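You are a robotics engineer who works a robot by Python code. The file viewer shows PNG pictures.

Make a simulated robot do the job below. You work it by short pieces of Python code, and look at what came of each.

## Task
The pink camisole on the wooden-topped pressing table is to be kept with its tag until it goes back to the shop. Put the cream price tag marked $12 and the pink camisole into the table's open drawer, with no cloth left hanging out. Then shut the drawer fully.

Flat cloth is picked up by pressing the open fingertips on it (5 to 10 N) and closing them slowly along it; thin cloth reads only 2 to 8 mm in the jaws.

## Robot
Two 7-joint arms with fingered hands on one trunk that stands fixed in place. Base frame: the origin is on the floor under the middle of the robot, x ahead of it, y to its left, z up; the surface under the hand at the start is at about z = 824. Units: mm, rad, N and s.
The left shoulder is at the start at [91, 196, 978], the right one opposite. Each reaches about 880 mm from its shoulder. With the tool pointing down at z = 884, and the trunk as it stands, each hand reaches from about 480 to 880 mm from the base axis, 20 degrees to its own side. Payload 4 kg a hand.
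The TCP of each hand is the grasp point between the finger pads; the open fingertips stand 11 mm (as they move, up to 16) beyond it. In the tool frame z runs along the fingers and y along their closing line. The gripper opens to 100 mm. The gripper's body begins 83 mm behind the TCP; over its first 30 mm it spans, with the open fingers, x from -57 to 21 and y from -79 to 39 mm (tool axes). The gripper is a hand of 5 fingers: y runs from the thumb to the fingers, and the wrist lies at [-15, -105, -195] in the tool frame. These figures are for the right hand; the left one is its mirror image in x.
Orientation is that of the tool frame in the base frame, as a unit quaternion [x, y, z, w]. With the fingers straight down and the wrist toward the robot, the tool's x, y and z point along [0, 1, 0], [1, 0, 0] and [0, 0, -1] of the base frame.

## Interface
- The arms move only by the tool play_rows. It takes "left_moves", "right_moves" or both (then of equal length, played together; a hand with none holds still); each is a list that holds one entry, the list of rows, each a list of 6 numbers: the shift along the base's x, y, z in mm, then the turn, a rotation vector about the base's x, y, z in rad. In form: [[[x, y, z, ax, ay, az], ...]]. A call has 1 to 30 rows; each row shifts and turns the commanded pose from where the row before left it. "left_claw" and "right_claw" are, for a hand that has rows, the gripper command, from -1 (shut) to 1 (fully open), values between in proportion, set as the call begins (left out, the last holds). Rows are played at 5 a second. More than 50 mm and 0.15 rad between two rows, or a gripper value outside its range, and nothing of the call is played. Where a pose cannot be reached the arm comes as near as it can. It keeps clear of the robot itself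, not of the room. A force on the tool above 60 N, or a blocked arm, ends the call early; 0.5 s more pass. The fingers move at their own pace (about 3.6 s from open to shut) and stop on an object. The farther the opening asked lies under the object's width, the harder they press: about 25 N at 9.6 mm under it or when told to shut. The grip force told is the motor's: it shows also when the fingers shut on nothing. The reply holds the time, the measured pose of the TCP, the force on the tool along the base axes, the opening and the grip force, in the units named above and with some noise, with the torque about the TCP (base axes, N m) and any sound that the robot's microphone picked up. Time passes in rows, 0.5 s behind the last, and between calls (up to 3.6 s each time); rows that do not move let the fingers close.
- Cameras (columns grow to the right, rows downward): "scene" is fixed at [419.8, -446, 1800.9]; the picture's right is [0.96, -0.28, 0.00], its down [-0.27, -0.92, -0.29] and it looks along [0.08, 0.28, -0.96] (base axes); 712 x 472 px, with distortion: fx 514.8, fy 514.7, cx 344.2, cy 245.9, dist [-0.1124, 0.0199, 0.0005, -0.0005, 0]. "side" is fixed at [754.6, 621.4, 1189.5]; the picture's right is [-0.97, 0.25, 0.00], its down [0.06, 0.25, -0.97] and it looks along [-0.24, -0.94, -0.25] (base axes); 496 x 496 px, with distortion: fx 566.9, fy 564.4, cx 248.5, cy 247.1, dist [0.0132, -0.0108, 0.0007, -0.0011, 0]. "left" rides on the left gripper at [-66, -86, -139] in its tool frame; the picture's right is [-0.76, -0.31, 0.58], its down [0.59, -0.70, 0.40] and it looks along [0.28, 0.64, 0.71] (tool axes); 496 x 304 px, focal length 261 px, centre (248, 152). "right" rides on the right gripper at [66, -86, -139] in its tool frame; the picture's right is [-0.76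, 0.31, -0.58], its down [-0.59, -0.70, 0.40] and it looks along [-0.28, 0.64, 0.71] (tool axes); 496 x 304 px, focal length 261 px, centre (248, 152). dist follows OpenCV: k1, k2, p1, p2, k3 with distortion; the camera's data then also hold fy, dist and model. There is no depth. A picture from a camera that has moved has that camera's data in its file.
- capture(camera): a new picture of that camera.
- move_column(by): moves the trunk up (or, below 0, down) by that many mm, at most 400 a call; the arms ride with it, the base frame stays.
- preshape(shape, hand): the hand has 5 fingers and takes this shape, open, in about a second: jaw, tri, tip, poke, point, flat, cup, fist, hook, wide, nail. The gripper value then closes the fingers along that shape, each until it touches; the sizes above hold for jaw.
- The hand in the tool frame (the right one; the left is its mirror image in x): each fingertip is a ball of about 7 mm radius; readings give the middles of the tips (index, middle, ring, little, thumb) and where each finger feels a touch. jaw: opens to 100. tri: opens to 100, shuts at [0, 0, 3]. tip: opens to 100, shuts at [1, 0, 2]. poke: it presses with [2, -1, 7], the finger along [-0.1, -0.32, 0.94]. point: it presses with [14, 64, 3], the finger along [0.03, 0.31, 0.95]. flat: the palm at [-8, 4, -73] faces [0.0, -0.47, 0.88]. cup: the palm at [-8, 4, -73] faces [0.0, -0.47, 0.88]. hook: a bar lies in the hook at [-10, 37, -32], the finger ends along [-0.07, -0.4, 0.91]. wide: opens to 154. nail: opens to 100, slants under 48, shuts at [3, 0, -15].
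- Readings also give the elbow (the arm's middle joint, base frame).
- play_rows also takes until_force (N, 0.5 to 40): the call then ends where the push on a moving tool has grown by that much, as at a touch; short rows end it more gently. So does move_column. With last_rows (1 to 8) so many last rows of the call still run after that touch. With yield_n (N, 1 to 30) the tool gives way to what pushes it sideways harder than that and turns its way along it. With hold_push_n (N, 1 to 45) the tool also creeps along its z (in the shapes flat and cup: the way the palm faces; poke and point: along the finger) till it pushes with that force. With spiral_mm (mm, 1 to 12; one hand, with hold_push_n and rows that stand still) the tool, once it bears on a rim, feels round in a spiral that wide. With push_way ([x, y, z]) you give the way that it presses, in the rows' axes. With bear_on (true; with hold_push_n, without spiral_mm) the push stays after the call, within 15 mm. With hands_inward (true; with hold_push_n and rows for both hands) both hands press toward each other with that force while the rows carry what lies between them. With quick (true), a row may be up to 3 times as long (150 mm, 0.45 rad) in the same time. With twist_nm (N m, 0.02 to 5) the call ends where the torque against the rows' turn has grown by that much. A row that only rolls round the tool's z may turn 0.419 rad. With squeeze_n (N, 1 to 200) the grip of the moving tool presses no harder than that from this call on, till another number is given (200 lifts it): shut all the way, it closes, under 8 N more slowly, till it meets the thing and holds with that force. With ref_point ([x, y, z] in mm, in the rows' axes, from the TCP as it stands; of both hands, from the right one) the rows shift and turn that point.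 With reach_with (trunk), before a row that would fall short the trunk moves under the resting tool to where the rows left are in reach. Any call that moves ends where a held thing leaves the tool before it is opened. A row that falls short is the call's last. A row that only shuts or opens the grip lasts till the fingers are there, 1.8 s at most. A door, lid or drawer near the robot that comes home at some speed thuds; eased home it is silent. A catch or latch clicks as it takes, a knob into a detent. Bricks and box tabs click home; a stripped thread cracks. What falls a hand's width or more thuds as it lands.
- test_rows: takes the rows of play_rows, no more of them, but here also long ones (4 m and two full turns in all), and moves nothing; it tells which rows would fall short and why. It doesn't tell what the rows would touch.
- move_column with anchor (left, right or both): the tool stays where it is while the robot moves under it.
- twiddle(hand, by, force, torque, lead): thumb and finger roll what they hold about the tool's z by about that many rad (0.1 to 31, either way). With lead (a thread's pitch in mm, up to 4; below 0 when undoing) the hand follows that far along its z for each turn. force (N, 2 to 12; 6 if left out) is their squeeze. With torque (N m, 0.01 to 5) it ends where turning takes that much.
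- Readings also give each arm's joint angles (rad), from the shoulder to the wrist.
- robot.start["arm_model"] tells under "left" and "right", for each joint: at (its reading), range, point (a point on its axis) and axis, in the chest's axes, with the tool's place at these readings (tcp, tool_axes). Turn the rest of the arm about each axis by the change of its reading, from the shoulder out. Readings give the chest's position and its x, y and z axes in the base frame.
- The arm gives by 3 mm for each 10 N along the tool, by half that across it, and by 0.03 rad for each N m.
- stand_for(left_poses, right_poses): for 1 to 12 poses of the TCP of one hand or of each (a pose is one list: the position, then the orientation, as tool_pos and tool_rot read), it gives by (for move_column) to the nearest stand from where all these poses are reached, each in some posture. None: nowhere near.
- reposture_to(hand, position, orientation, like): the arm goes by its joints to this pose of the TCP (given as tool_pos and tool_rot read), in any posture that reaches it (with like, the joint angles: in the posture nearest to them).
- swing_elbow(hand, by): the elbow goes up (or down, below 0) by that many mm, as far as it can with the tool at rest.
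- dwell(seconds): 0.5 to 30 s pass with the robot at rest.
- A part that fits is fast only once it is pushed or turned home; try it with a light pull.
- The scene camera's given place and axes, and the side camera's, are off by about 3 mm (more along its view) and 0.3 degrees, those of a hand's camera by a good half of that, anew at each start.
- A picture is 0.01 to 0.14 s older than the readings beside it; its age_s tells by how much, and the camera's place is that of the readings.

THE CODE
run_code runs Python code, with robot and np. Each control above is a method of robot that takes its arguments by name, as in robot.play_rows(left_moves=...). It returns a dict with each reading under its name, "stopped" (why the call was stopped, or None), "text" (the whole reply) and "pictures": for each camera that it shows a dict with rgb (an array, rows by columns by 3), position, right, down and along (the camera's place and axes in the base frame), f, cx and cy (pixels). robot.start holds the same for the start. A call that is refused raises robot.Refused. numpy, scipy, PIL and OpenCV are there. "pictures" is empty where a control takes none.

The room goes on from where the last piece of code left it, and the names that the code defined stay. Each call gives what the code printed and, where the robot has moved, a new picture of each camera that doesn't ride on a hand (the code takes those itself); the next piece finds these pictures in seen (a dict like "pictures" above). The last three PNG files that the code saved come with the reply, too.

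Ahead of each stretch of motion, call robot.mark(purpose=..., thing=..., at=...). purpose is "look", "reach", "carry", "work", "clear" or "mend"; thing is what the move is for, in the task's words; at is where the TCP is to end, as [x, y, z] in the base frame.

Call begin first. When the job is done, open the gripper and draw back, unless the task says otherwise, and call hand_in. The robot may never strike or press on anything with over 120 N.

Request:
begin()

```text
The code runs in /workdir/runs/start0.
time_s: 0.0
left_tool_pos: [586.9, -58.8, 1177.9]
left_tool_rot: [0.707, 0.707, 0.0, 0.0]
left_ft_force: [-0.3, 0.5, -0.6]
left_ft_torque: [-0.02, -0.01, 0.0]
left_width: 99.7
left_grasp_force: 0.0
left_shape: jaw
left_fingertips: [[-6.0, 55.1, -0.4], [11.0, 56.5, 4.3], [27.7, 58.1, -0.3], [42.9, 52.6, -20.5], [-0.1, -58.2, 3.5]]
left_joint angles: [2.288, -0.03, -0.915, 1.014, 1.035, -2.011, 0.862]
left_elbow: [382.7, 159.8, 1150.9]
right_tool_pos: [380.5, -408.8, 1032.1]
right_tool_rot: [0.706, 0.709, 0.0, 0.0]
right_ft_force: [0.0, 0.1, -0.2]
right_ft_torque: [-0.02, 0.01, 0.01]
right_width: 99.6
right_grasp_force: 0.1
right_shape: jaw
right_fingertips: [[6.3, 54.4, 0.0], [-11.7, 57.6, 4.1], [-27.8, 56.6, -0.9], [-42.9, 52.7, -21.2], [0.3, -58.0, 2.8]]
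right_joint angles: [0.319, 1.513, 0.88, 2.086, 1.684, -1.866, 0.492]
right_elbow: [108.5, -540.7, 984.3]
trunk travel left (down, up): [-180.0, 567.0]
chest position: [70.8, -1.0, 983.4]
chest axes: [[0.9713, 0.0, -0.238], [0.0001, 1.0, 0.0002], [0.238, -0.0002, 0.9713]]
at 0 s; pictures: scene, side
```

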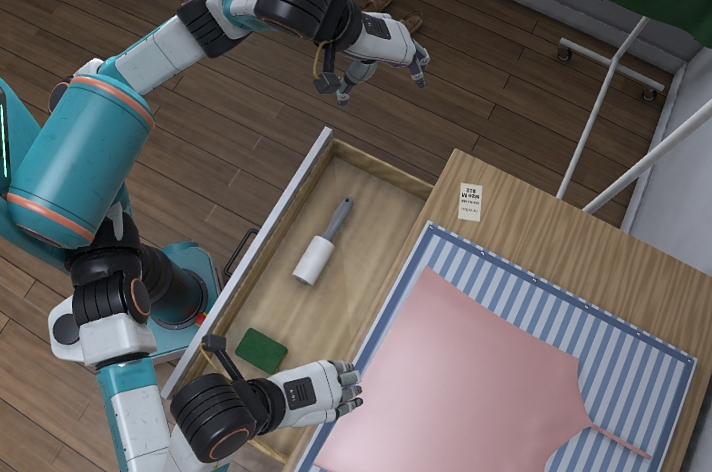

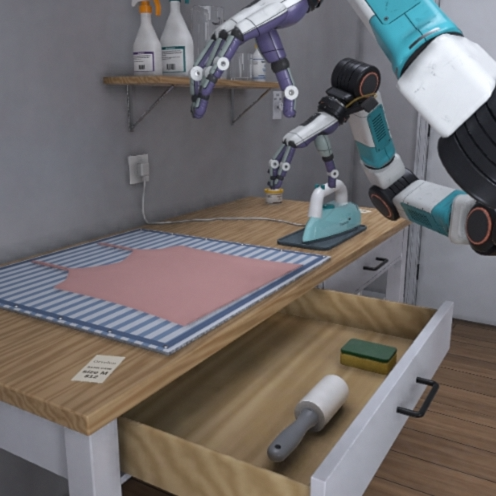

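```python
import numpy as np, cv2
from PIL import Image
S=robot.start
print(S.keys())
for k,v in S['pictures'].items():
    print(k,{a:(b if a!='rgb' else b.shape) for a,b in v.items()})
print(S['arm_model'])
def up(img,name,box=None,s=3):
    im=Image.fromarray(img)
    if box: im=im.crop(box)
    im=im.resize((int(im.width*s),int(im.height*s)),Image.LANCZOS); im.save(name)
up(S['pictures']['scene']['rgb'],'scene.png',s=2.4)
up(S['pictures']['side']['rgb'],'side.png',s=3)
L=robot.capture('left'); R=robot.capture('right')
print(L.keys())
up(np.vstack([L['pictures']['left']['rgb'],R['pictures']['right']['rgb']]),'hands.png',s=2.4)
```

```text
dict_keys(['stopped', 'text', 'time_s', 'left_tool_pos', 'left_tool_rot', 'left_ft_force', 'left_ft_torque', 'left_width', 'left_grasp_force', 'left_shape', 'left_fingertips', 'left_joint angles', 'left_elbow', 'right_tool_pos', 'right_tool_rot', 'right_ft_force', 'right_ft_torque', 'right_width', 'right_grasp_force', 'right_shape', 'right_fingertips', 'right_joint angles', 'right_elbow', 'trunk travel left (down, up)', 'chest position', 'chest axes', 'pictures', 'arm_model'])
scene {'position': array([ 419.8, -446. , 1800.9]), 'right': array([ 0.9596, -0.2814,  0.    ]), 'down': array([-0.2691, -0.9178, -0.2919]), 'along': array([ 0.0821,  0.2801, -0.9564]), 'f': 514.8, 'cx': 344.2, 'cy': 245.9, 'fy': 514.7, 'dist': array([-0.1124,  0.0199,  0.0005, -0.0005,  0.    ]), 'model': 'radial', 'age_s': 0.108, 'rgb': (472, 712, 3)}
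right {'position': array([ 295.2, -343.4, 1172. ]), 'right': array([ 0.3087, -0.7562,  0.577 ]), 'down': array([-0.7023, -0.5904, -0.3979]), 'along': array([ 0.6415, -0.2824, -0.7132]), 'f': 260.9, 'cx': 248.0, 'cy': 152.0, 'age_s': 0.037, 'rgb': (304, 496, 3)}
left {'position': array([ 502.1, -123.6, 1317. ]), 'right': array([-0.3093, -0.7559, -0.5769]), 'down': array([-0.7027,  0.5905, -0.397 ]), 'along': array([ 0.6408,  0.2826, -0.7138]), 'f': 260.9, 'cx': 248.0, 'cy': 152.0, 'age_s': 0.046, 'rgb': (304, 496, 3)}
side {'position': array([ 754.6,  621.4, 1189.5]), 'right': array([-0.9683,  0.2498,  0.    ]), 'down': array([ 0.0632,  0.2451, -0.9674]), 'along': array([-0.2416, -0.9368, -0.2531]), 'f': 566.9, 'cx': 248.5, 'cy': 247.1, 'fy': 564.4, 'dist': array([ 0.0132, -0.0108,  0.0007, -0.0011,  0.    ]), 'model': 'radial', 'age_s': 0.071, 'rgb': (496, 496, 3)}
{'left': {'at': [2.28778, -0.02932, -0.91438, 1.01369, 1.03428, -2.0101, 0.86307], 'range': [[-1.15192, 2.96706], [-0.40143, 2.56563], [-2.56563, 2.56563], [0.03491, 2.51327], [-2.86234, 2.86234], [-2.00713, 2.00713], [-3.00197, 3.00197]], 'point': [[19.5, 125.4, 0.2], [19.5, 196.4, 0.2], [97.1, 193.4, 67.8], [265.3, 162.3, 239.2], [295.8, 104.5, 322.5], [305.1, -43.6, 478.7], [347.7, -43.6, 443.9]], 'axis': [[0.0, -1.0, 0.0002], [-0.6574, 0.0002, 0.7536], [-0.7532, 0.0292, -0.6571], [0.5073, -0.6101, -0.6086], [-0.0429, 0.6875, -0.7249], [-0.4805, -0.6503, -0.5883], [-0.7745, 0.0001, 0.6325]], 'slides': [False, False, False, False, False, False, False], 'tcp': [453.6, -58.6, 314.4], 'tool_axes': [[-0.0001, 1.0, -0.0002], [0.9713, 0.0001, 0.2379], [0.2379, -0.0002, -0.9713]]}, 'right': {'at': [0.3194, 1.51303, 0.87895, 2.08532, 1.68459, -1.86558, 0.49148], 'range': [[-1.15192, 2.96706], [-0.40143, 2.56563], [-2.56563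, 2.56563], [0.03491, 2.51327], [-2.86234, 2.86234], [-2.00713, 2.00713], [-3.00197, 3.00197]], 'point': [[19.5, -125.0, 0.2], [19.5, -196.0, 0.3], [21.4, -298.8, -5.4], [36.8, -540.0, 9.8], [73.9, -521.2, 107.1], [140.2, -423.7, 287.4], [182.9, -423.7, 252.6]], 'axis': [[0.0, -1.0, 0.0002], [-0.9493, 0.0, -0.3144], [0.0181, -0.9983, -0.0546], [-0.9313, -0.0367, 0.3625], [0.3079, 0.4528, 0.8368], [0.2993, -0.8809, 0.3665], [0.7747, 0.0001, -0.6324]], 'slides': [False, False, False, False, False, False, False], 'tcp': [288.8, -408.7, 123.1], 'tool_axes': [[-0.001, 1.0, -0.001], [0.9712, 0.0012, 0.2381], [0.2381, -0.0008, -0.9712]]}}
Traceback (most recent call last):
  File "code1", line 14, in <module>
    L=robot.capture('left'); R=robot.capture('right')
TypeError: Robot.__getattr__.<locals>.call() takes 0 positional arguments but 1 was given
at 0 s; pictures: scene.png, side.png
```

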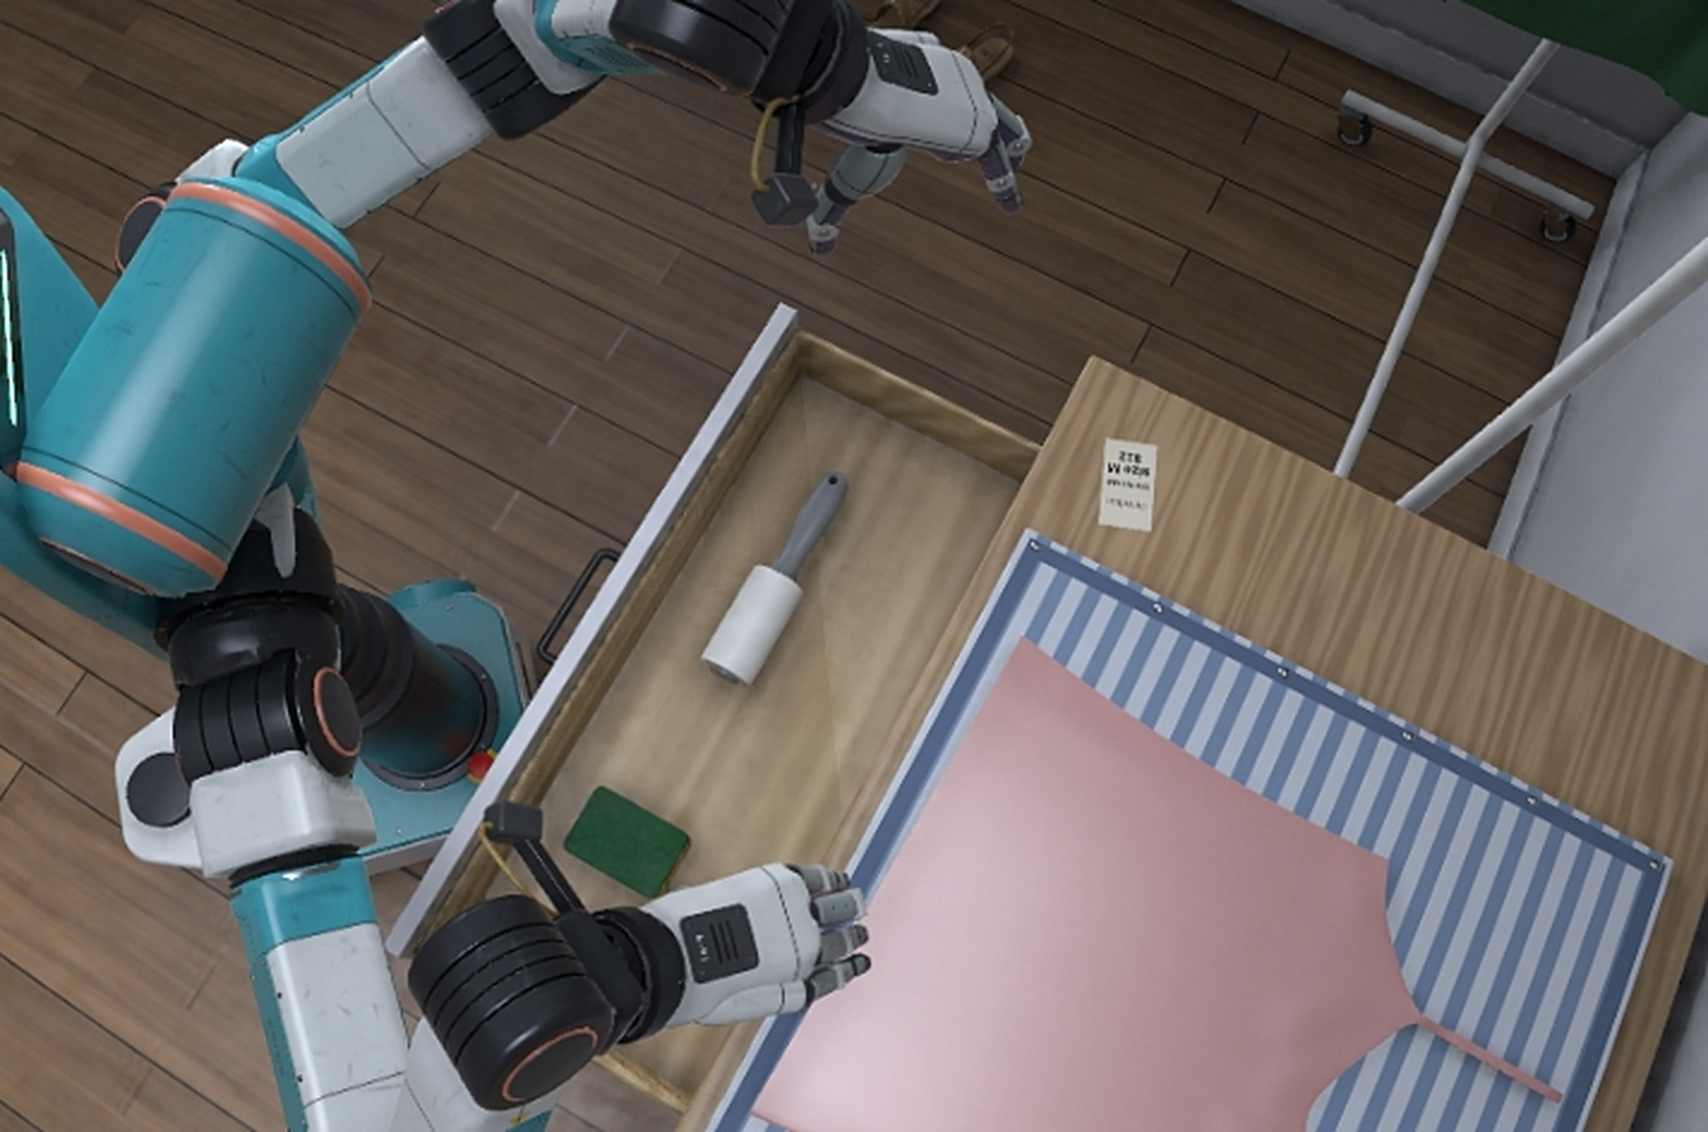

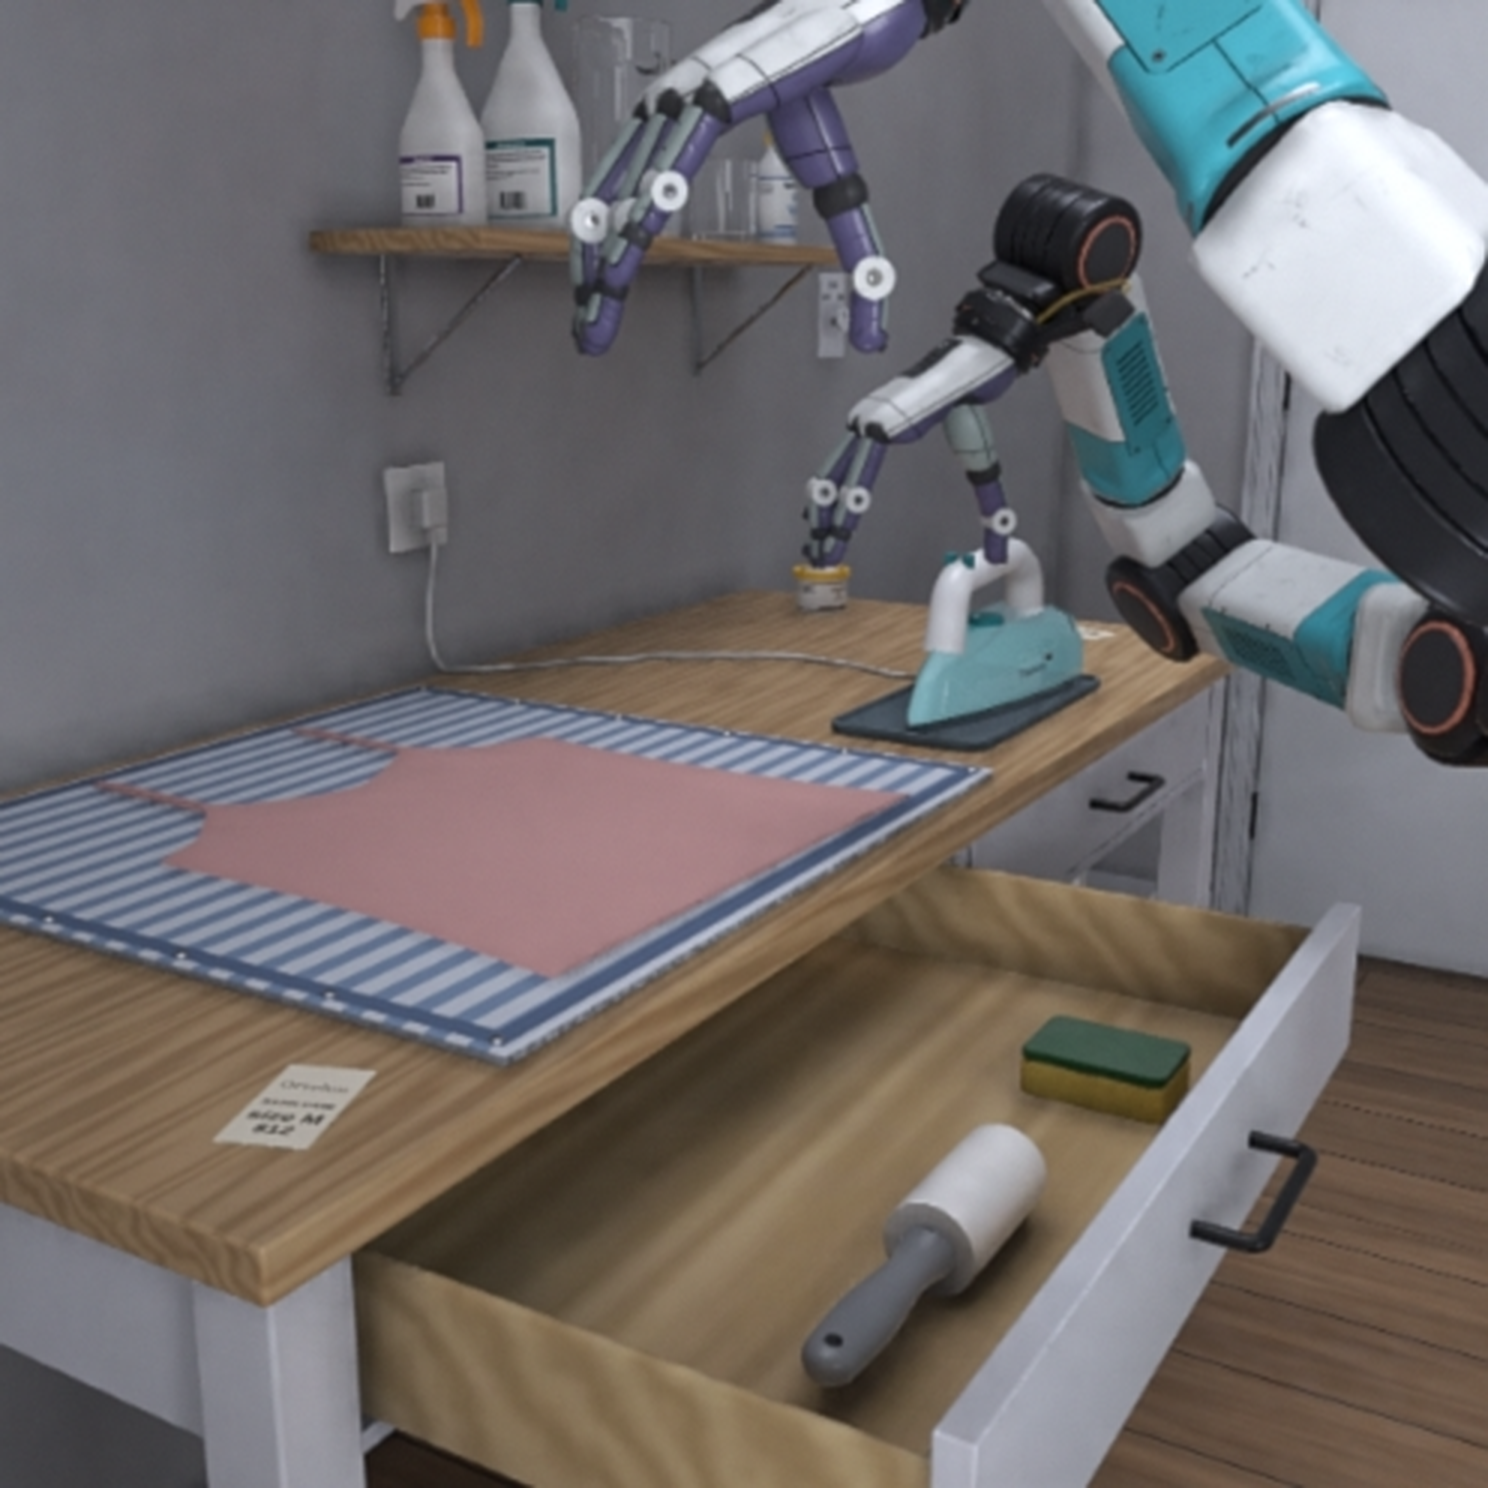

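```python
P=S['pictures']
up(np.vstack([P['left']['rgb'],P['right']['rgb']]),'hands.png',s=2.6)
def ray(c,u,v):
    K=np.array([[c['f'],0,c['cx']],[0,c.get('fy',c['f']),c['cy']],[0,0,1]])
    d=np.array(c.get('dist',np.zeros(5)),float)
    p=cv2.undistortPoints(np.array([[[u,v]]],float),K,d)[0,0]
    r=p[0]*np.array(c['right'])+p[1]*np.array(c['down'])+np.array(c['along'])
    return np.array(c['position'],float),r/np.linalg.norm(r)
def onz(c,u,v,z):
    o,r=ray(c,u,v); return o+r*(z-o[2])/r[2]
def proj(c,X):
    X=np.atleast_2d(X)-np.array(c['position'])
    Y=np.stack([X@c['right'],X@c['down'],X@c['along']],1)
    K=np.array([[c['f'],0,c['cx']],[0,c.get('fy',c['f']),c['cy']],[0,0,1]])
    d=np.array(c.get('dist',np.zeros(5)),float)
    return cv2.projectPoints(Y,np.zeros(3),np.zeros(3),K,d)[0][:,0]
def tri(*obs):
    A=np.zeros((3,3));b=np.zeros(3);rs=[]
    for c,u,v in obs:
        o,r=ray(c,u,v);M=np.eye(3)-np.outer(r,r);A+=M;b+=M@o;rs.append((o,M))
    X=np.linalg.solve(A,b)
    return X,[np.linalg.norm(M@(X-o)) for o,M in rs]
np.set_printoptions(precision=1,suppress=True)
sc,sd=P['scene'],P['side']
def u(p,s): return ((p[0]+.5)/s-.5,(p[1]+.5)/s-.5)
pts={'table corner':((1092,355),(263,1250)),
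'pad corner':((1029,530),(507,1059)),
'cami hem L':((1024,636),(553,977)),
'cami hem R':((752,1112),(908,796)),
'cami armpit L':((1386,858),(163,862)),
'strap L base':((1420,1020),(208,808)),
'strap L end':((1560,1098),(95,785)),
'tag1':((1105,438),(309,1149)),'tag2':((1157,444),(214,1140)),'tag3':((1151,531),(288,1065)),'tag4':((1099,524),(376,1071)),
'front top L outer':((780,303),(975,1443)),'front top L inner':((797,311),(934,1432)),
'front top R outer':((386,950),(1361,907)),
'roller hole':((833,481),(833,1340)),
'sponge a':((600,786),(1165,1088)),'sponge b':((692,838),(1022,1048)),
'handle L':((603,552),(1262,1245)),'handle R':((542,650),(1308,1155)),
}
for k,(a,b) in pts.items():
    print(k,*tri((sc,*u(a,2.4)),(sd,*u(b,3))))
up(sc['rgb'],'a.png',(440,170,500,230),14)
up(sd['rgb'],'b.png',(60,340,140,400),14)
```

```text
table corner [790.9 -14.7 820.8] [np.float64(1.2664656712090763), np.float64(1.2664656712090945)]
pad corner [ 678.8 -156.6  826. ] [np.float64(2.894561601710853), np.float64(2.894561601710855)]
cami hem L [ 643.5 -243.5  830.8] [np.float64(2.942756412999331), np.float64(2.942756412999203)]
cami hem R [ 334.2 -533.   827.7] [np.float64(2.21518859172763), np.float64(2.215188591727581)]
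cami armpit L [ 861.9 -498.3  832.8] [np.float64(2.6862220247468893), np.float64(2.6862220247466886)]
strap L base [ 840.1 -621.3  832.2] [np.float64(3.4493331968980643), np.float64(3.449333196898256)]
strap L end [ 926.5 -712.2  830.8] [np.float64(3.584484066132955), np.float64(3.5844840661330064)]
tag1 [772.9 -94.  822. ] [np.float64(1.7133548400780871), np.float64(1.7133548400778196)]
tag2 [ 814.2 -112.3  822.8] [np.float64(2.0108625043335557), np.float64(2.010862504333207)]
tag3 [ 781.6 -185.6  821.6] [np.float64(1.137530867169109), np.float64(1.1375308671689777)]
tag4 [ 740.3 -167.2  821.9] [np.float64(1.5831349976354212), np.float64(1.5831349976351994)]
front top L outer [543.3 130.2 790.1] [np.float64(0.2408278464213217), np.float64(0.24082784642137298)]
front top L inner [555.5 118.8 788.6] [np.float64(1.09454920762383), np.float64(1.0945492076235535)]
front top R outer [  77.  -337.3  784.7] [np.float64(3.6572123541395776), np.float64(3.657212354139511)]
roller hole [546.7 -30.1 727.9] [np.float64(0.9947031944497693), np.float64(0.9947031944496956)]
sponge a [ 268.3 -243.7  717.6] [np.float64(2.7135060139213487), np.float64(2.71350601392145)]
sponge b [ 334.7 -310.5  722. ] [np.float64(3.138437939934695), np.float64(3.1384379399347027)]
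handle L [323.9 -40.3 736.7] [np.float64(1.9700809127699572), np.float64(1.9700809127699452)]
handle R [ 250.5 -115.1  736.9] [np.float64(1.3078511799783719), np.float64(1.3078511799783898)]
at 0 s; pictures: hands.png, a.png, b.png
```

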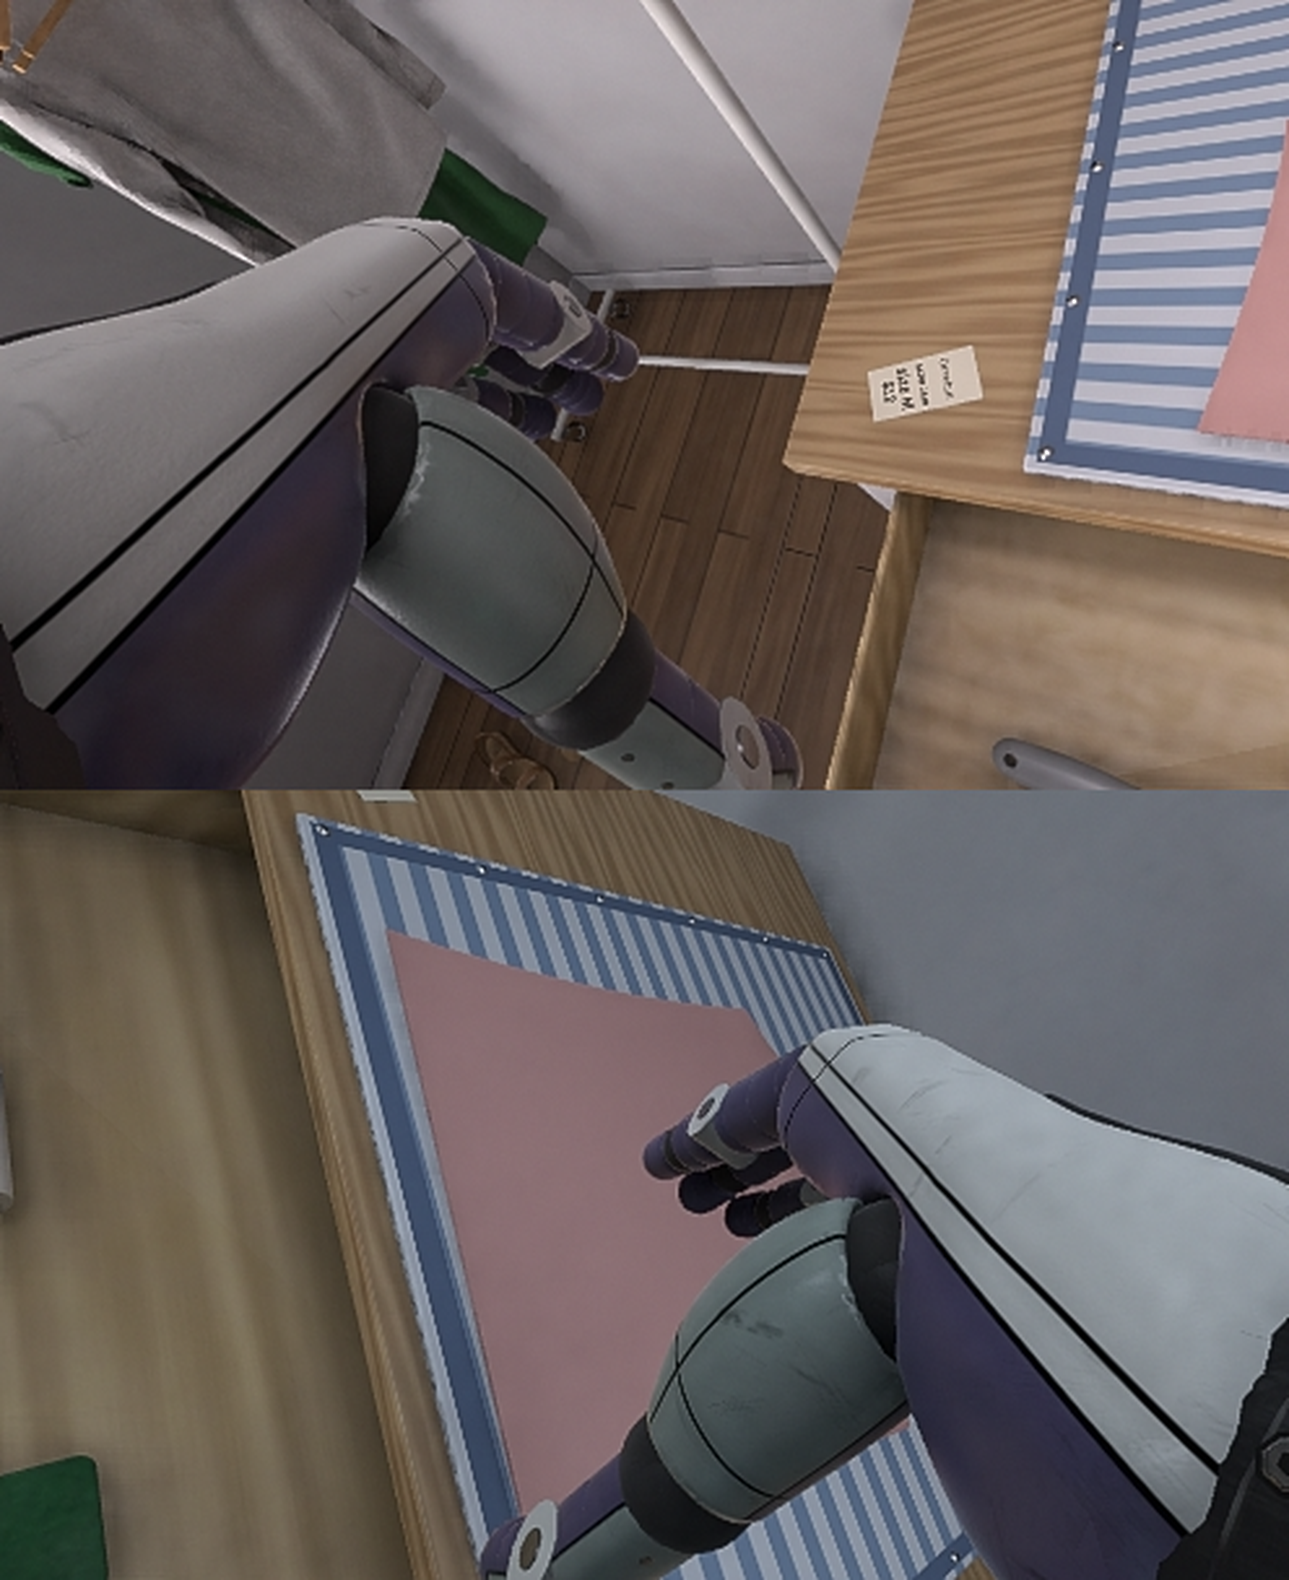

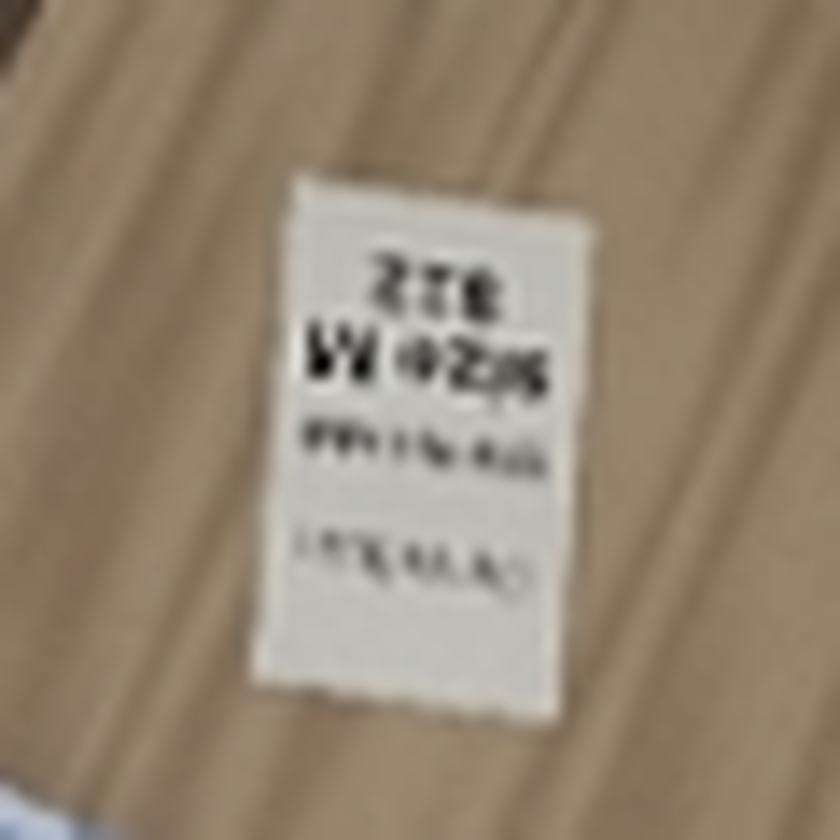

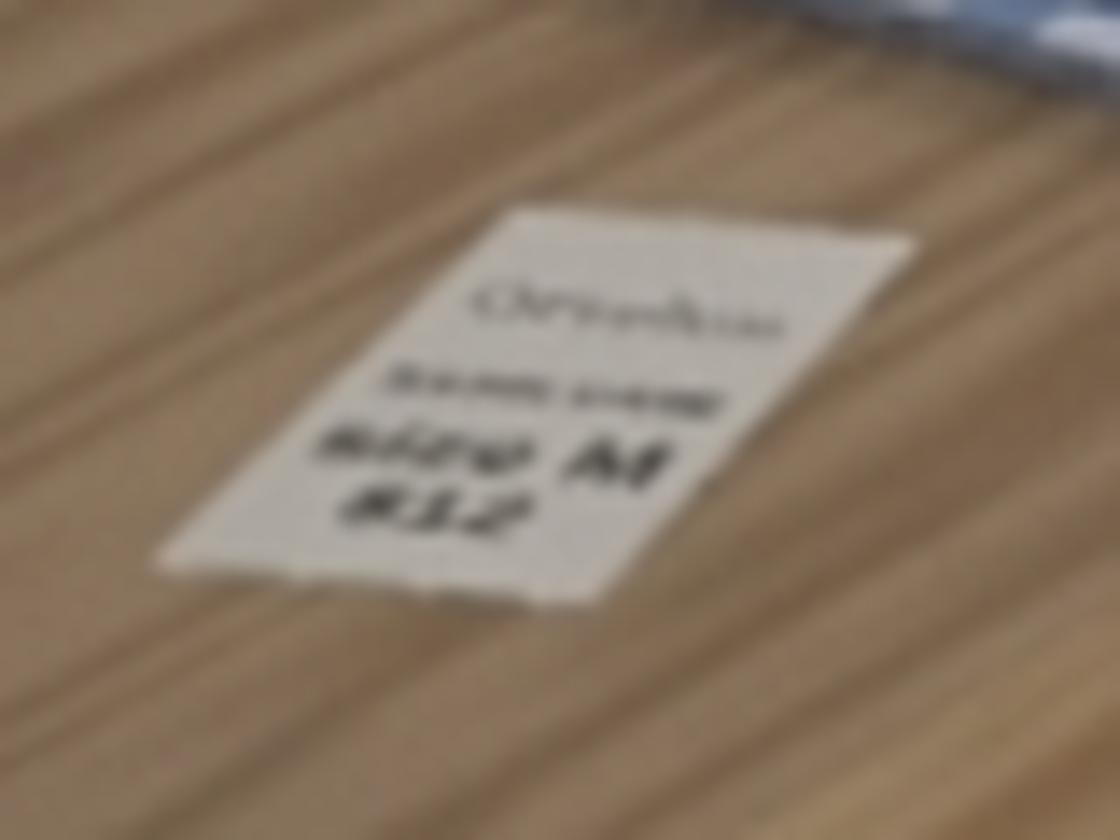

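```python
from scipy.spatial.transform import Rotation as Rot, Slerp
e1=np.array([1,1,0])/2**.5; e2=np.array([1,-1,0])/2**.5; ez=np.array([0,0,1.])
def B(a,d,z): return a*e1+d*e2+z*ez
def T(X): X=np.array(X,float); return np.stack([X@e1,X@e2,X@ez],-1)
def rect(c,z,a0,a1,d0,d1,s,grid=50):
    A,D=np.meshgrid(np.arange(a1,a0,-1/s),np.arange(d1,d0,-1/s))
    X=A.reshape(-1,1)*e1+D.reshape(-1,1)*e2+z*ez
    Y=X-np.array(c['position']); x=Y@c['right'];y=Y@c['down'];w=Y@c['along']
    x=x/w;y=y/w;k=c.get('dist',np.zeros(5));r2=x*x+y*y;f=1+k[0]*r2+k[1]*r2*r2
    xd=x*f+2*k[2]*x*y+k[3]*(r2+2*x*x);yd=y*f+k[2]*(r2+2*y*y)+2*k[3]*x*y
    U=(c['f']*xd+c['cx']);V=(c.get('fy',c['f'])*yd+c['cy']);U[w<=0]=-99
    im=cv2.remap(np.ascontiguousarray(c['rgb']),U.reshape(A.shape).astype('f4'),V.reshape(A.shape).astype('f4'),cv2.INTER_CUBIC)
    o=im.copy()
    for a in range(int(np.ceil(a0/grid))*grid,a1,grid):
        cv2.line(o,(int((a1-a)*s),0),(int((a1-a)*s),im.shape[0]),(0,255,0),1)
    for d in range(int(np.ceil(d0/grid))*grid,d1,grid):
        cv2.line(o,(0,int((d1-d)*s)),(im.shape[1],int((d1-d)*s)),(0,255,0),1)
    im=cv2.addWeighted(im,.7,o,.3,0)
    for a in range(int(np.ceil(a0/grid))*grid,a1,grid): cv2.putText(im,str(a),(int((a1-a)*s)+2,12),0,.4,(255,255,0),1)
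    for d in range(int(np.ceil(d0/grid))*grid,d1,grid): cv2.putText(im,str(d),(2,int((d1-d)*s)-2),0,.4,(255,255,0),1)
    return im
Image.fromarray(rect(sc,822,-300,620,200,1250,1.2)).save('a.png')
Image.fromarray(np.hstack([rect(c,822,320,580,520,740,2.4,20) for c in (sc,sd,P['left'])])).save('b.png')
Image.fromarray(rect(sc,700,-300,620,200,750,1.5)).save('c.png')
lc=P['left'];rc=P['right']
for k,(a,b,l) in {'corner':((1092,355),(263,1250),(784,462)),'tag1':((1105,438),(309,1149),(874,421)),'tag2':((1157,444),(214,1140),(867,370)),'tag3':((1151,531),(288,1065),(973,346)),'tag4':((1099,524),(376,1071),(984,398)),'pin':((1035,545),(497,1041),(1045,454)),'hole':((833,481),(833,1340),(1010,760))}.items():
    X,e=tri((sc,*u(a,2.4)),(sd,*u(b,3)),(lc,*u(l,2.6)));print(k,T(X),np.array(e))
# drawer walls
X,e=tri((sc,*u((803,333),2.4)),(sd,*u((930,1462),3)));print('wall L front top',T(X),e)
for z in (680,690,700): print(z,T(onz(sc,*u((803,374),2.4),z)),T(onz(sd,*u((1240,1020),3),z)),T(onz(sd,*u((850,940),3),z)))
for z in (765,775,785): print(z,T(onz(sd,*u((1310,930),3),z)),T(onz(sd,*u((945,866),3),z)),T(onz(sc,*u((680,1097),2.4),z)))
```

```text
corner [548.2 571.  820.8] [1.4 1.9 1.9]
tag1 [479.6 614.5 822.4] [1.2 2.9 2.5]
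tag2 [495.6 657.  823.4] [1.8 3.3 3. ]
tag3 [420.5 684.8 821.6] [1.6 1.3 1.4]
tag4 [404.7 642.6 822.1] [1.5 2.  1.3]
pin [359.  603.2 828.9] [1.2 1.6 1.3]
hole [365.4 408.7 727.8] [0.4 1.7 1.5]
wall L front top [468.3 316.5 767.4] [np.float64(3.6744562672548193), np.float64(3.6744562672549916)]
680 [470.4 317.7 680. ] [-196.8  367.4  680. ] [-194.6  684.6  680. ]
690 [466.1 320.3 690. ] [-173.9  362.1  690. ] [-171.6  673.   690. ]
700 [461.7 323.  700. ] [-150.9  356.7  700. ] [-148.7  661.4  700. ]
765 [-179.   320.6  765. ] [-176.4  594.6  765. ] [-165.3  559.8  765. ]
775 [-151.9  315.3  775. ] [-149.4  582.8  775. ] [-163.9  560.3  775. ]
785 [-124.7  309.9  785. ] [-122.3  571.   785. ] [-162.5  560.8  785. ]
at 0 s; pictures: a.png, b.png, c.png
```

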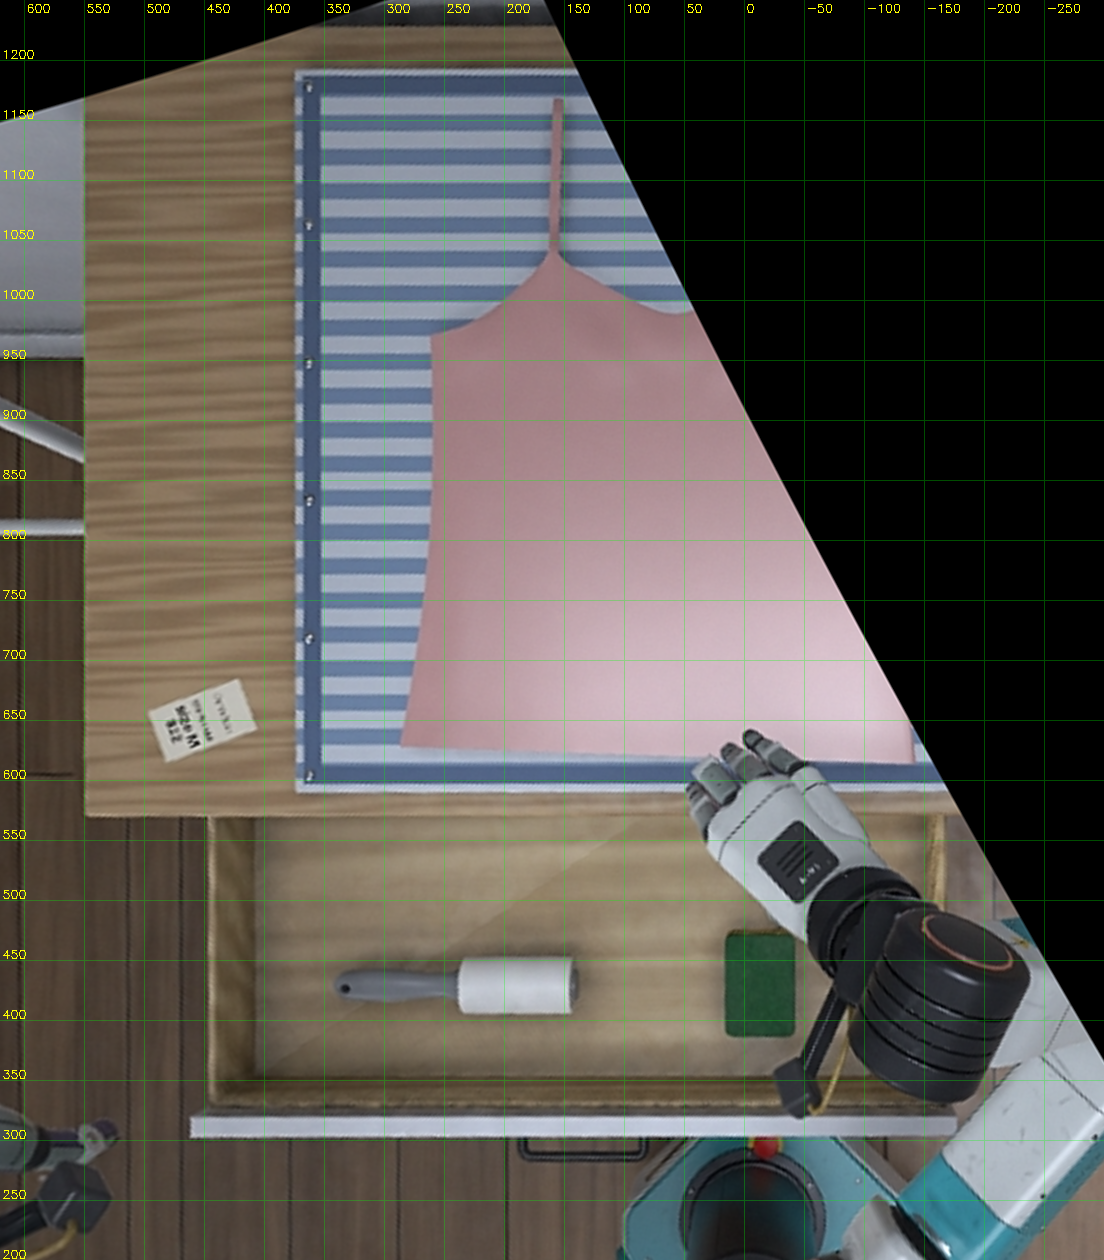

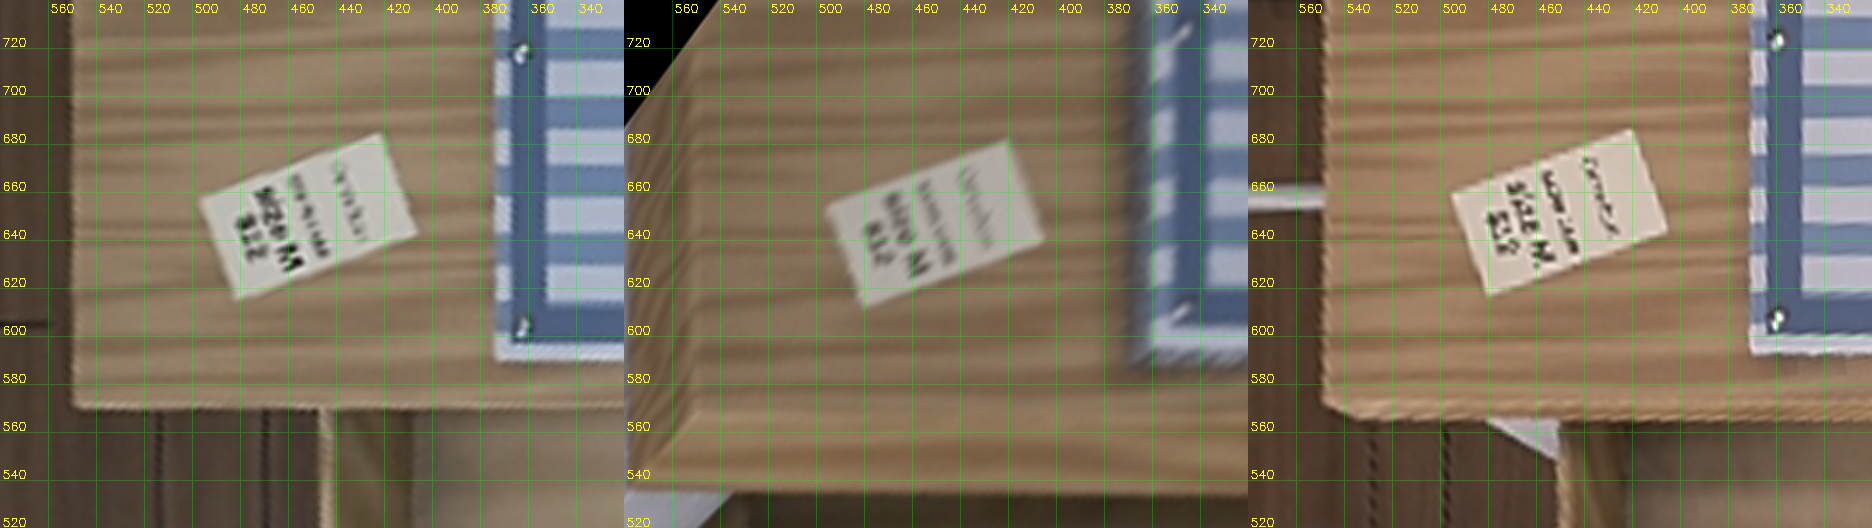

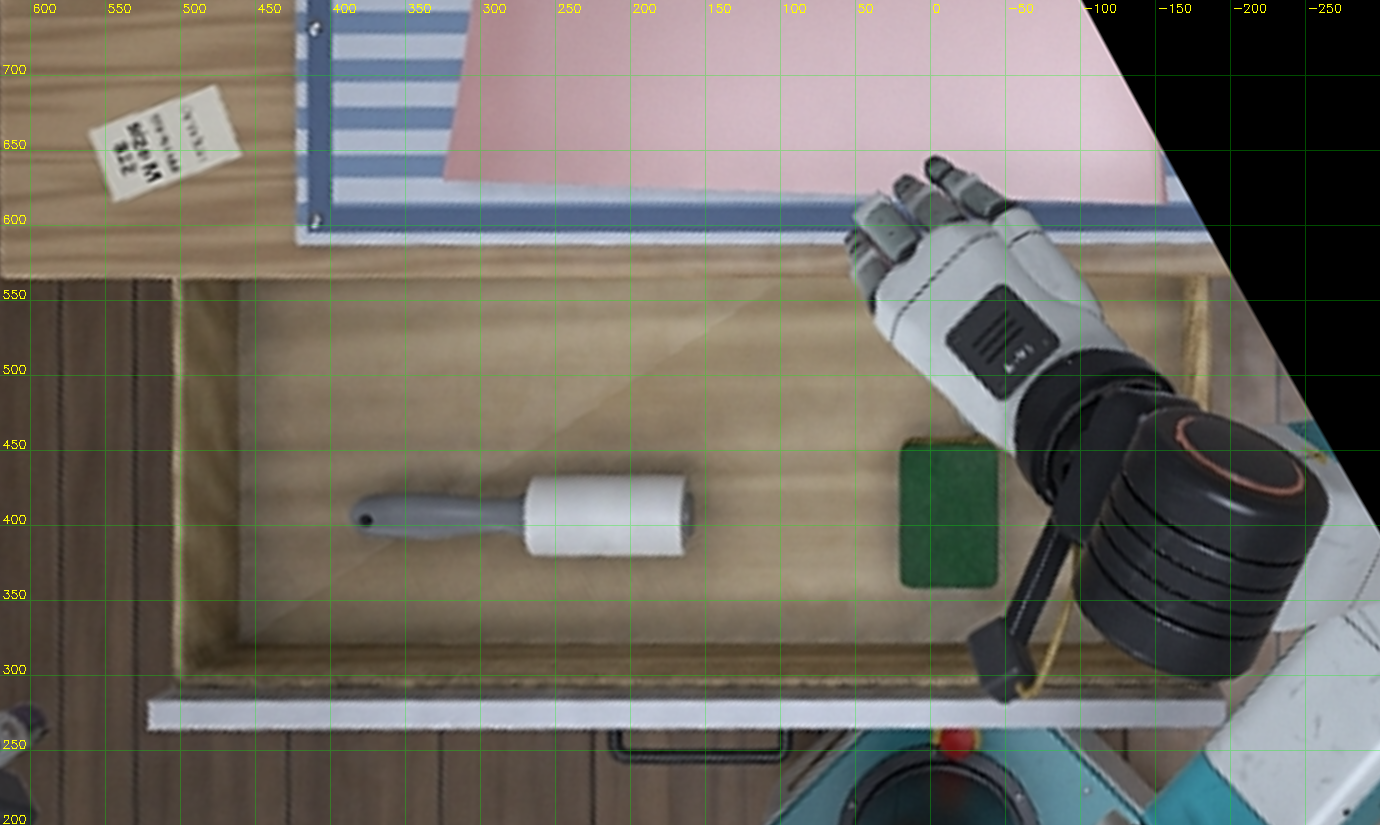

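```python
from scipy.optimize import least_squares
AM=S['arm_model']
def fk(h,q,st):
    m=AM[h];R=np.eye(3);t=np.zeros(3);pts=[];ax=[]
    for i in range(7):
        p=np.array(m['point'][i]);a=np.array(m['axis'][i]);a=a/np.linalg.norm(a)
        pts.append(R@p+t);ax.append(R@a)
        Ri=Rot.from_rotvec(a*(q[i]-m['at'][i])).as_matrix()
        t=t+R@(p-Ri@p);R=R@Ri
    C=np.array(st['chest axes']).T;c=np.array(st['chest position'])
    return C@(R@np.array(m['tcp'])+t)+c, C@R@np.array(m['tool_axes']).T,[C@p+c for p in pts],[C@a for a in ax]
def ik(h,p,R,q0,st,w=3.):
    lo,hi=np.array(AM[h]['range']).T
    q0=np.clip(q0,lo+1e-3,hi-1e-3)
    def f(q):
        a,b,_,_=fk(h,q,st)
        return np.r_[a-p,200*Rot.from_matrix(b@R.T).as_rotvec(),w*(q-q0)]
    s=least_squares(f,q0,bounds=(lo,hi));return s.x,np.linalg.norm(s.fun[:6])
R0=np.array([[0,1,0],[1,0,0],[0,0,-1.]]).T
def ori(az,th,roll=0): # azimuth deg, pitch (y raised) deg, roll about the forward horizontal
    return Rot.from_euler('z',az,degrees=True).as_matrix()@Rot.from_euler('x',roll,degrees=True).as_matrix()@Rot.from_euler('y',-th,degrees=True).as_matrix()@R0
def path(p0,Ra,way,step=35,rstep=0.11,n=None):
    rows=[];poses=[];p=np.array(p0,float);R=Ra
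    for w in way:
        p1,R1=np.array(w[0],float),w[1]
        rv=Rot.from_matrix(R1@R.T).as_rotvec()
        k=w[2] if len(w)>2 else max(1,int(np.ceil(max(np.linalg.norm(p1-p)/step,np.linalg.norm(rv)/rstep))))
        for i in range(k):
            rows.append(list(map(float,np.r_[(p1-p)/k,rv/k])))
            poses.append((p+(p1-p)*(i+1)/k,Rot.from_rotvec(rv*(i+1)/k).as_matrix()@R))
        p,R=p1,R1
    return rows,poses
print(fk('left',S['left_joint angles'],S)[:2])
np.set_printoptions(precision=2,suppress=True)
mid=np.array([11,57,4.2])
for az2,th2 in ((-25,55),(-10,55),(0,60)):
    Rd=ori(-25,22);Rp=ori(az2,th2)
    way=[(B(451,645,850)-Rd@mid,Rd),(B(451,645,830)-Rd@mid,Rd),(B(416,575,830)-Rd@mid,Rd),(B(434,560,824),Rp)]
    rows,poses=path(S['left_tool_pos'],R0,way)
    q=np.array(S['left_joint angles'])
    for i,(p,R) in enumerate(poses):
        q,e=ik('left',p,R,q,S);_,_,pt,ax=fk('left',q,S)
        if i%3==0 or i==len(poses)-1: print(i,T(p),q,round(e,1),'el',T(pt[3]),'wr',T(pt[5]))
    print(robot.test_rows(left_moves=[rows])['text'])
```

```text
(array([ 585.8,  -59.9, 1180.6]), array([[ 0.,  1., -0.],
       [ 1., -0.,  0.],
       [ 0., -0., -1.]]))
0 [ 377.84  469.4  1146.5 ] [ 2.19  0.01 -0.93  1.15  1.01 -1.96  0.9 ] 0.0 el [ 408.28  159.79 1124.09] wr [ 313.92  376.25 1337.59]
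3 [ 391.11  507.87 1052.32] [ 1.97  0.1  -1.    1.4   0.91 -1.76  0.92] 0.0 el [ 446.65  157.34 1048.77] wr [ 329.07  390.82 1230.44]
6 [404.37 546.33 958.13] [ 1.77  0.16 -1.09  1.51  0.77 -1.5   0.89] 0.0 el [465.07 147.46 979.43] wr [ 347.72  407.07 1121.44]
9 [417.63 584.8  863.94] [ 1.6   0.19 -1.18  1.48  0.61 -1.18  0.84] 0.0 el [466.71 136.91 918.09] wr [ 369.74  425.54 1010.97]
12 [410.38 574.29 812.54] [ 1.49  0.24 -1.22  1.56  0.5  -1.1   0.88] 0.0 el [471.32 117.04 882.75] wr [366.14 408.95 953.88]
15 [394.87 533.02 814.45] [ 1.42  0.35 -1.22  1.81  0.35 -1.14  0.99] 0.0 el [486.13  80.34 861.61] wr [346.26 355.69 938.81]
18 [418.35 549.21 820.18] [ 1.28  0.38 -1.19  1.8  -0.04 -0.91  1.12] 0.0 el [478.68  57.53 822.42] wr [360.24 345.78 887.37]
20 [434. 560. 824.] [ 1.16  0.37 -1.12  1.73 -0.36 -0.74  1.25] 0.0 el [462.31  48.51 790.27] wr [372.83 348.17 849.7 ]
every row is in reach
left fingertips at the last pose, as now bent (base frame): [[729.0, -108.0, 871.0], [740.0, -94.0, 870.0], [745.0, -78.0, 873.0], [733.0, -55.0, 881.0], [675.0, -76.0, 777.0]]
0 [ 377.84  469.4  1146.5 ] [ 2.19  0.01 -0.93  1.15  1.01 -1.96  0.9 ] 0.0 el [ 408.28  159.79 1124.09] wr [ 313.92  376.25 1337.59]
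3 [ 391.11  507.87 1052.32] [ 1.97  0.1  -1.    1.4   0.91 -1.76  0.92] 0.0 el [ 446.65  157.34 1048.77] wr [ 329.07  390.82 1230.44]
6 [404.37 546.33 958.13] [ 1.77  0.16 -1.09  1.51  0.77 -1.5   0.89] 0.0 el [465.07 147.46 979.43] wr [ 347.72  407.07 1121.44]
9 [417.63 584.8  863.94] [ 1.6   0.19 -1.18  1.48  0.61 -1.18  0.84] 0.0 el [466.71 136.91 918.09] wr [ 369.74  425.54 1010.97]
12 [410.38 574.29 812.54] [ 1.49  0.24 -1.22  1.56  0.5  -1.1   0.88] 0.0 el [471.32 117.04 882.75] wr [366.14 408.95 953.88]
15 [394.87 533.02 814.45] [ 1.42  0.33 -1.23  1.81  0.31 -1.2   1.02] 0.0 el [482.94  86.08 861.64] wr [337.51 358.47 939.02]
18 [418.35 549.21 820.18] [ 1.31  0.31 -1.25  1.79 -0.15 -1.15  1.22] 0.0 el [468.3   81.98 827.03] wr [324.71 359.56 887.56]
20 [434. 560. 824.] [ 1.25  0.27 -1.27  1.71 -0.47 -1.13  1.39] 0.0 el [453.66  85.44 806.97] wr [320.09 371.22 849.69]
every row is in reach
left fingertips at the last pose, as now bent (base frame): [[733.0, -100.0, 871.0], [740.0, -84.0, 870.0], [741.0, -67.0, 873.0], [723.0, -49.0, 881.0], [673.0, -84.0, 777.0]]
0 [ 377.84  469.4  1146.5 ] [ 2.19  0.01 -0.93  1.15  1.01 -1.96  0.9 ] 0.0 el [ 408.28  159.79 1124.09] wr [ 313.92  376.25 1337.59]
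3 [ 391.11  507.87 1052.32] [ 1.97  0.1  -1.    1.4   0.91 -1.76  0.92] 0.0 el [ 446.65  157.34 1048.77] wr [ 329.07  390.82 1230.44]
6 [404.37 546.33 958.13] [ 1.77  0.16 -1.09  1.51  0.77 -1.5   0.89] 0.0 el [465.07 147.46 979.43] wr [ 347.72  407.07 1121.44]
9 [417.63 584.8  863.94] [ 1.6   0.19 -1.18  1.48  0.61 -1.18  0.84] 0.0 el [466.71 136.91 918.09] wr [ 369.74  425.54 1010.97]
12 [410.38 574.29 812.54] [ 1.49  0.24 -1.22  1.56  0.5  -1.1   0.88] 0.0 el [471.32 117.04 882.75] wr [366.14 408.95 953.88]
15 [392.92 531.67 813.97] [ 1.43  0.33 -1.23  1.81  0.32 -1.22  1.02] 0.0 el [482.02  88.83 863.27] wr [333.78 359.58 941.1 ]
18 [410.52 543.81 818.27] [ 1.35  0.29 -1.28  1.8  -0.1  -1.26  1.21] 0.0 el [466.61  92.6  835.64] wr [309.39 362.53 896.9 ]
21 [428.13 555.95 822.57] [ 1.29  0.22 -1.34  1.69 -0.5  -1.32  1.41] 0.0 el [444.89 105.36 814.21] wr [291.83 382.51 847.32]
22 [434. 560. 824.] [ 1.28  0.19 -1.36  1.63 -0.62 -1.34  1.48] 0.0 el [436.46 112.04 809.46] wr [288.05 392.87 830.41]
every row is in reach
left fingertips at the last pose, as now bent (base frame): [[731.0, -95.0, 873.0], [735.0, -78.0, 873.0], [732.0, -61.0, 876.0], [712.0, -46.0, 882.0], [677.0, -89.0, 774.0]]
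at 0 s; pictures: scene, side
```

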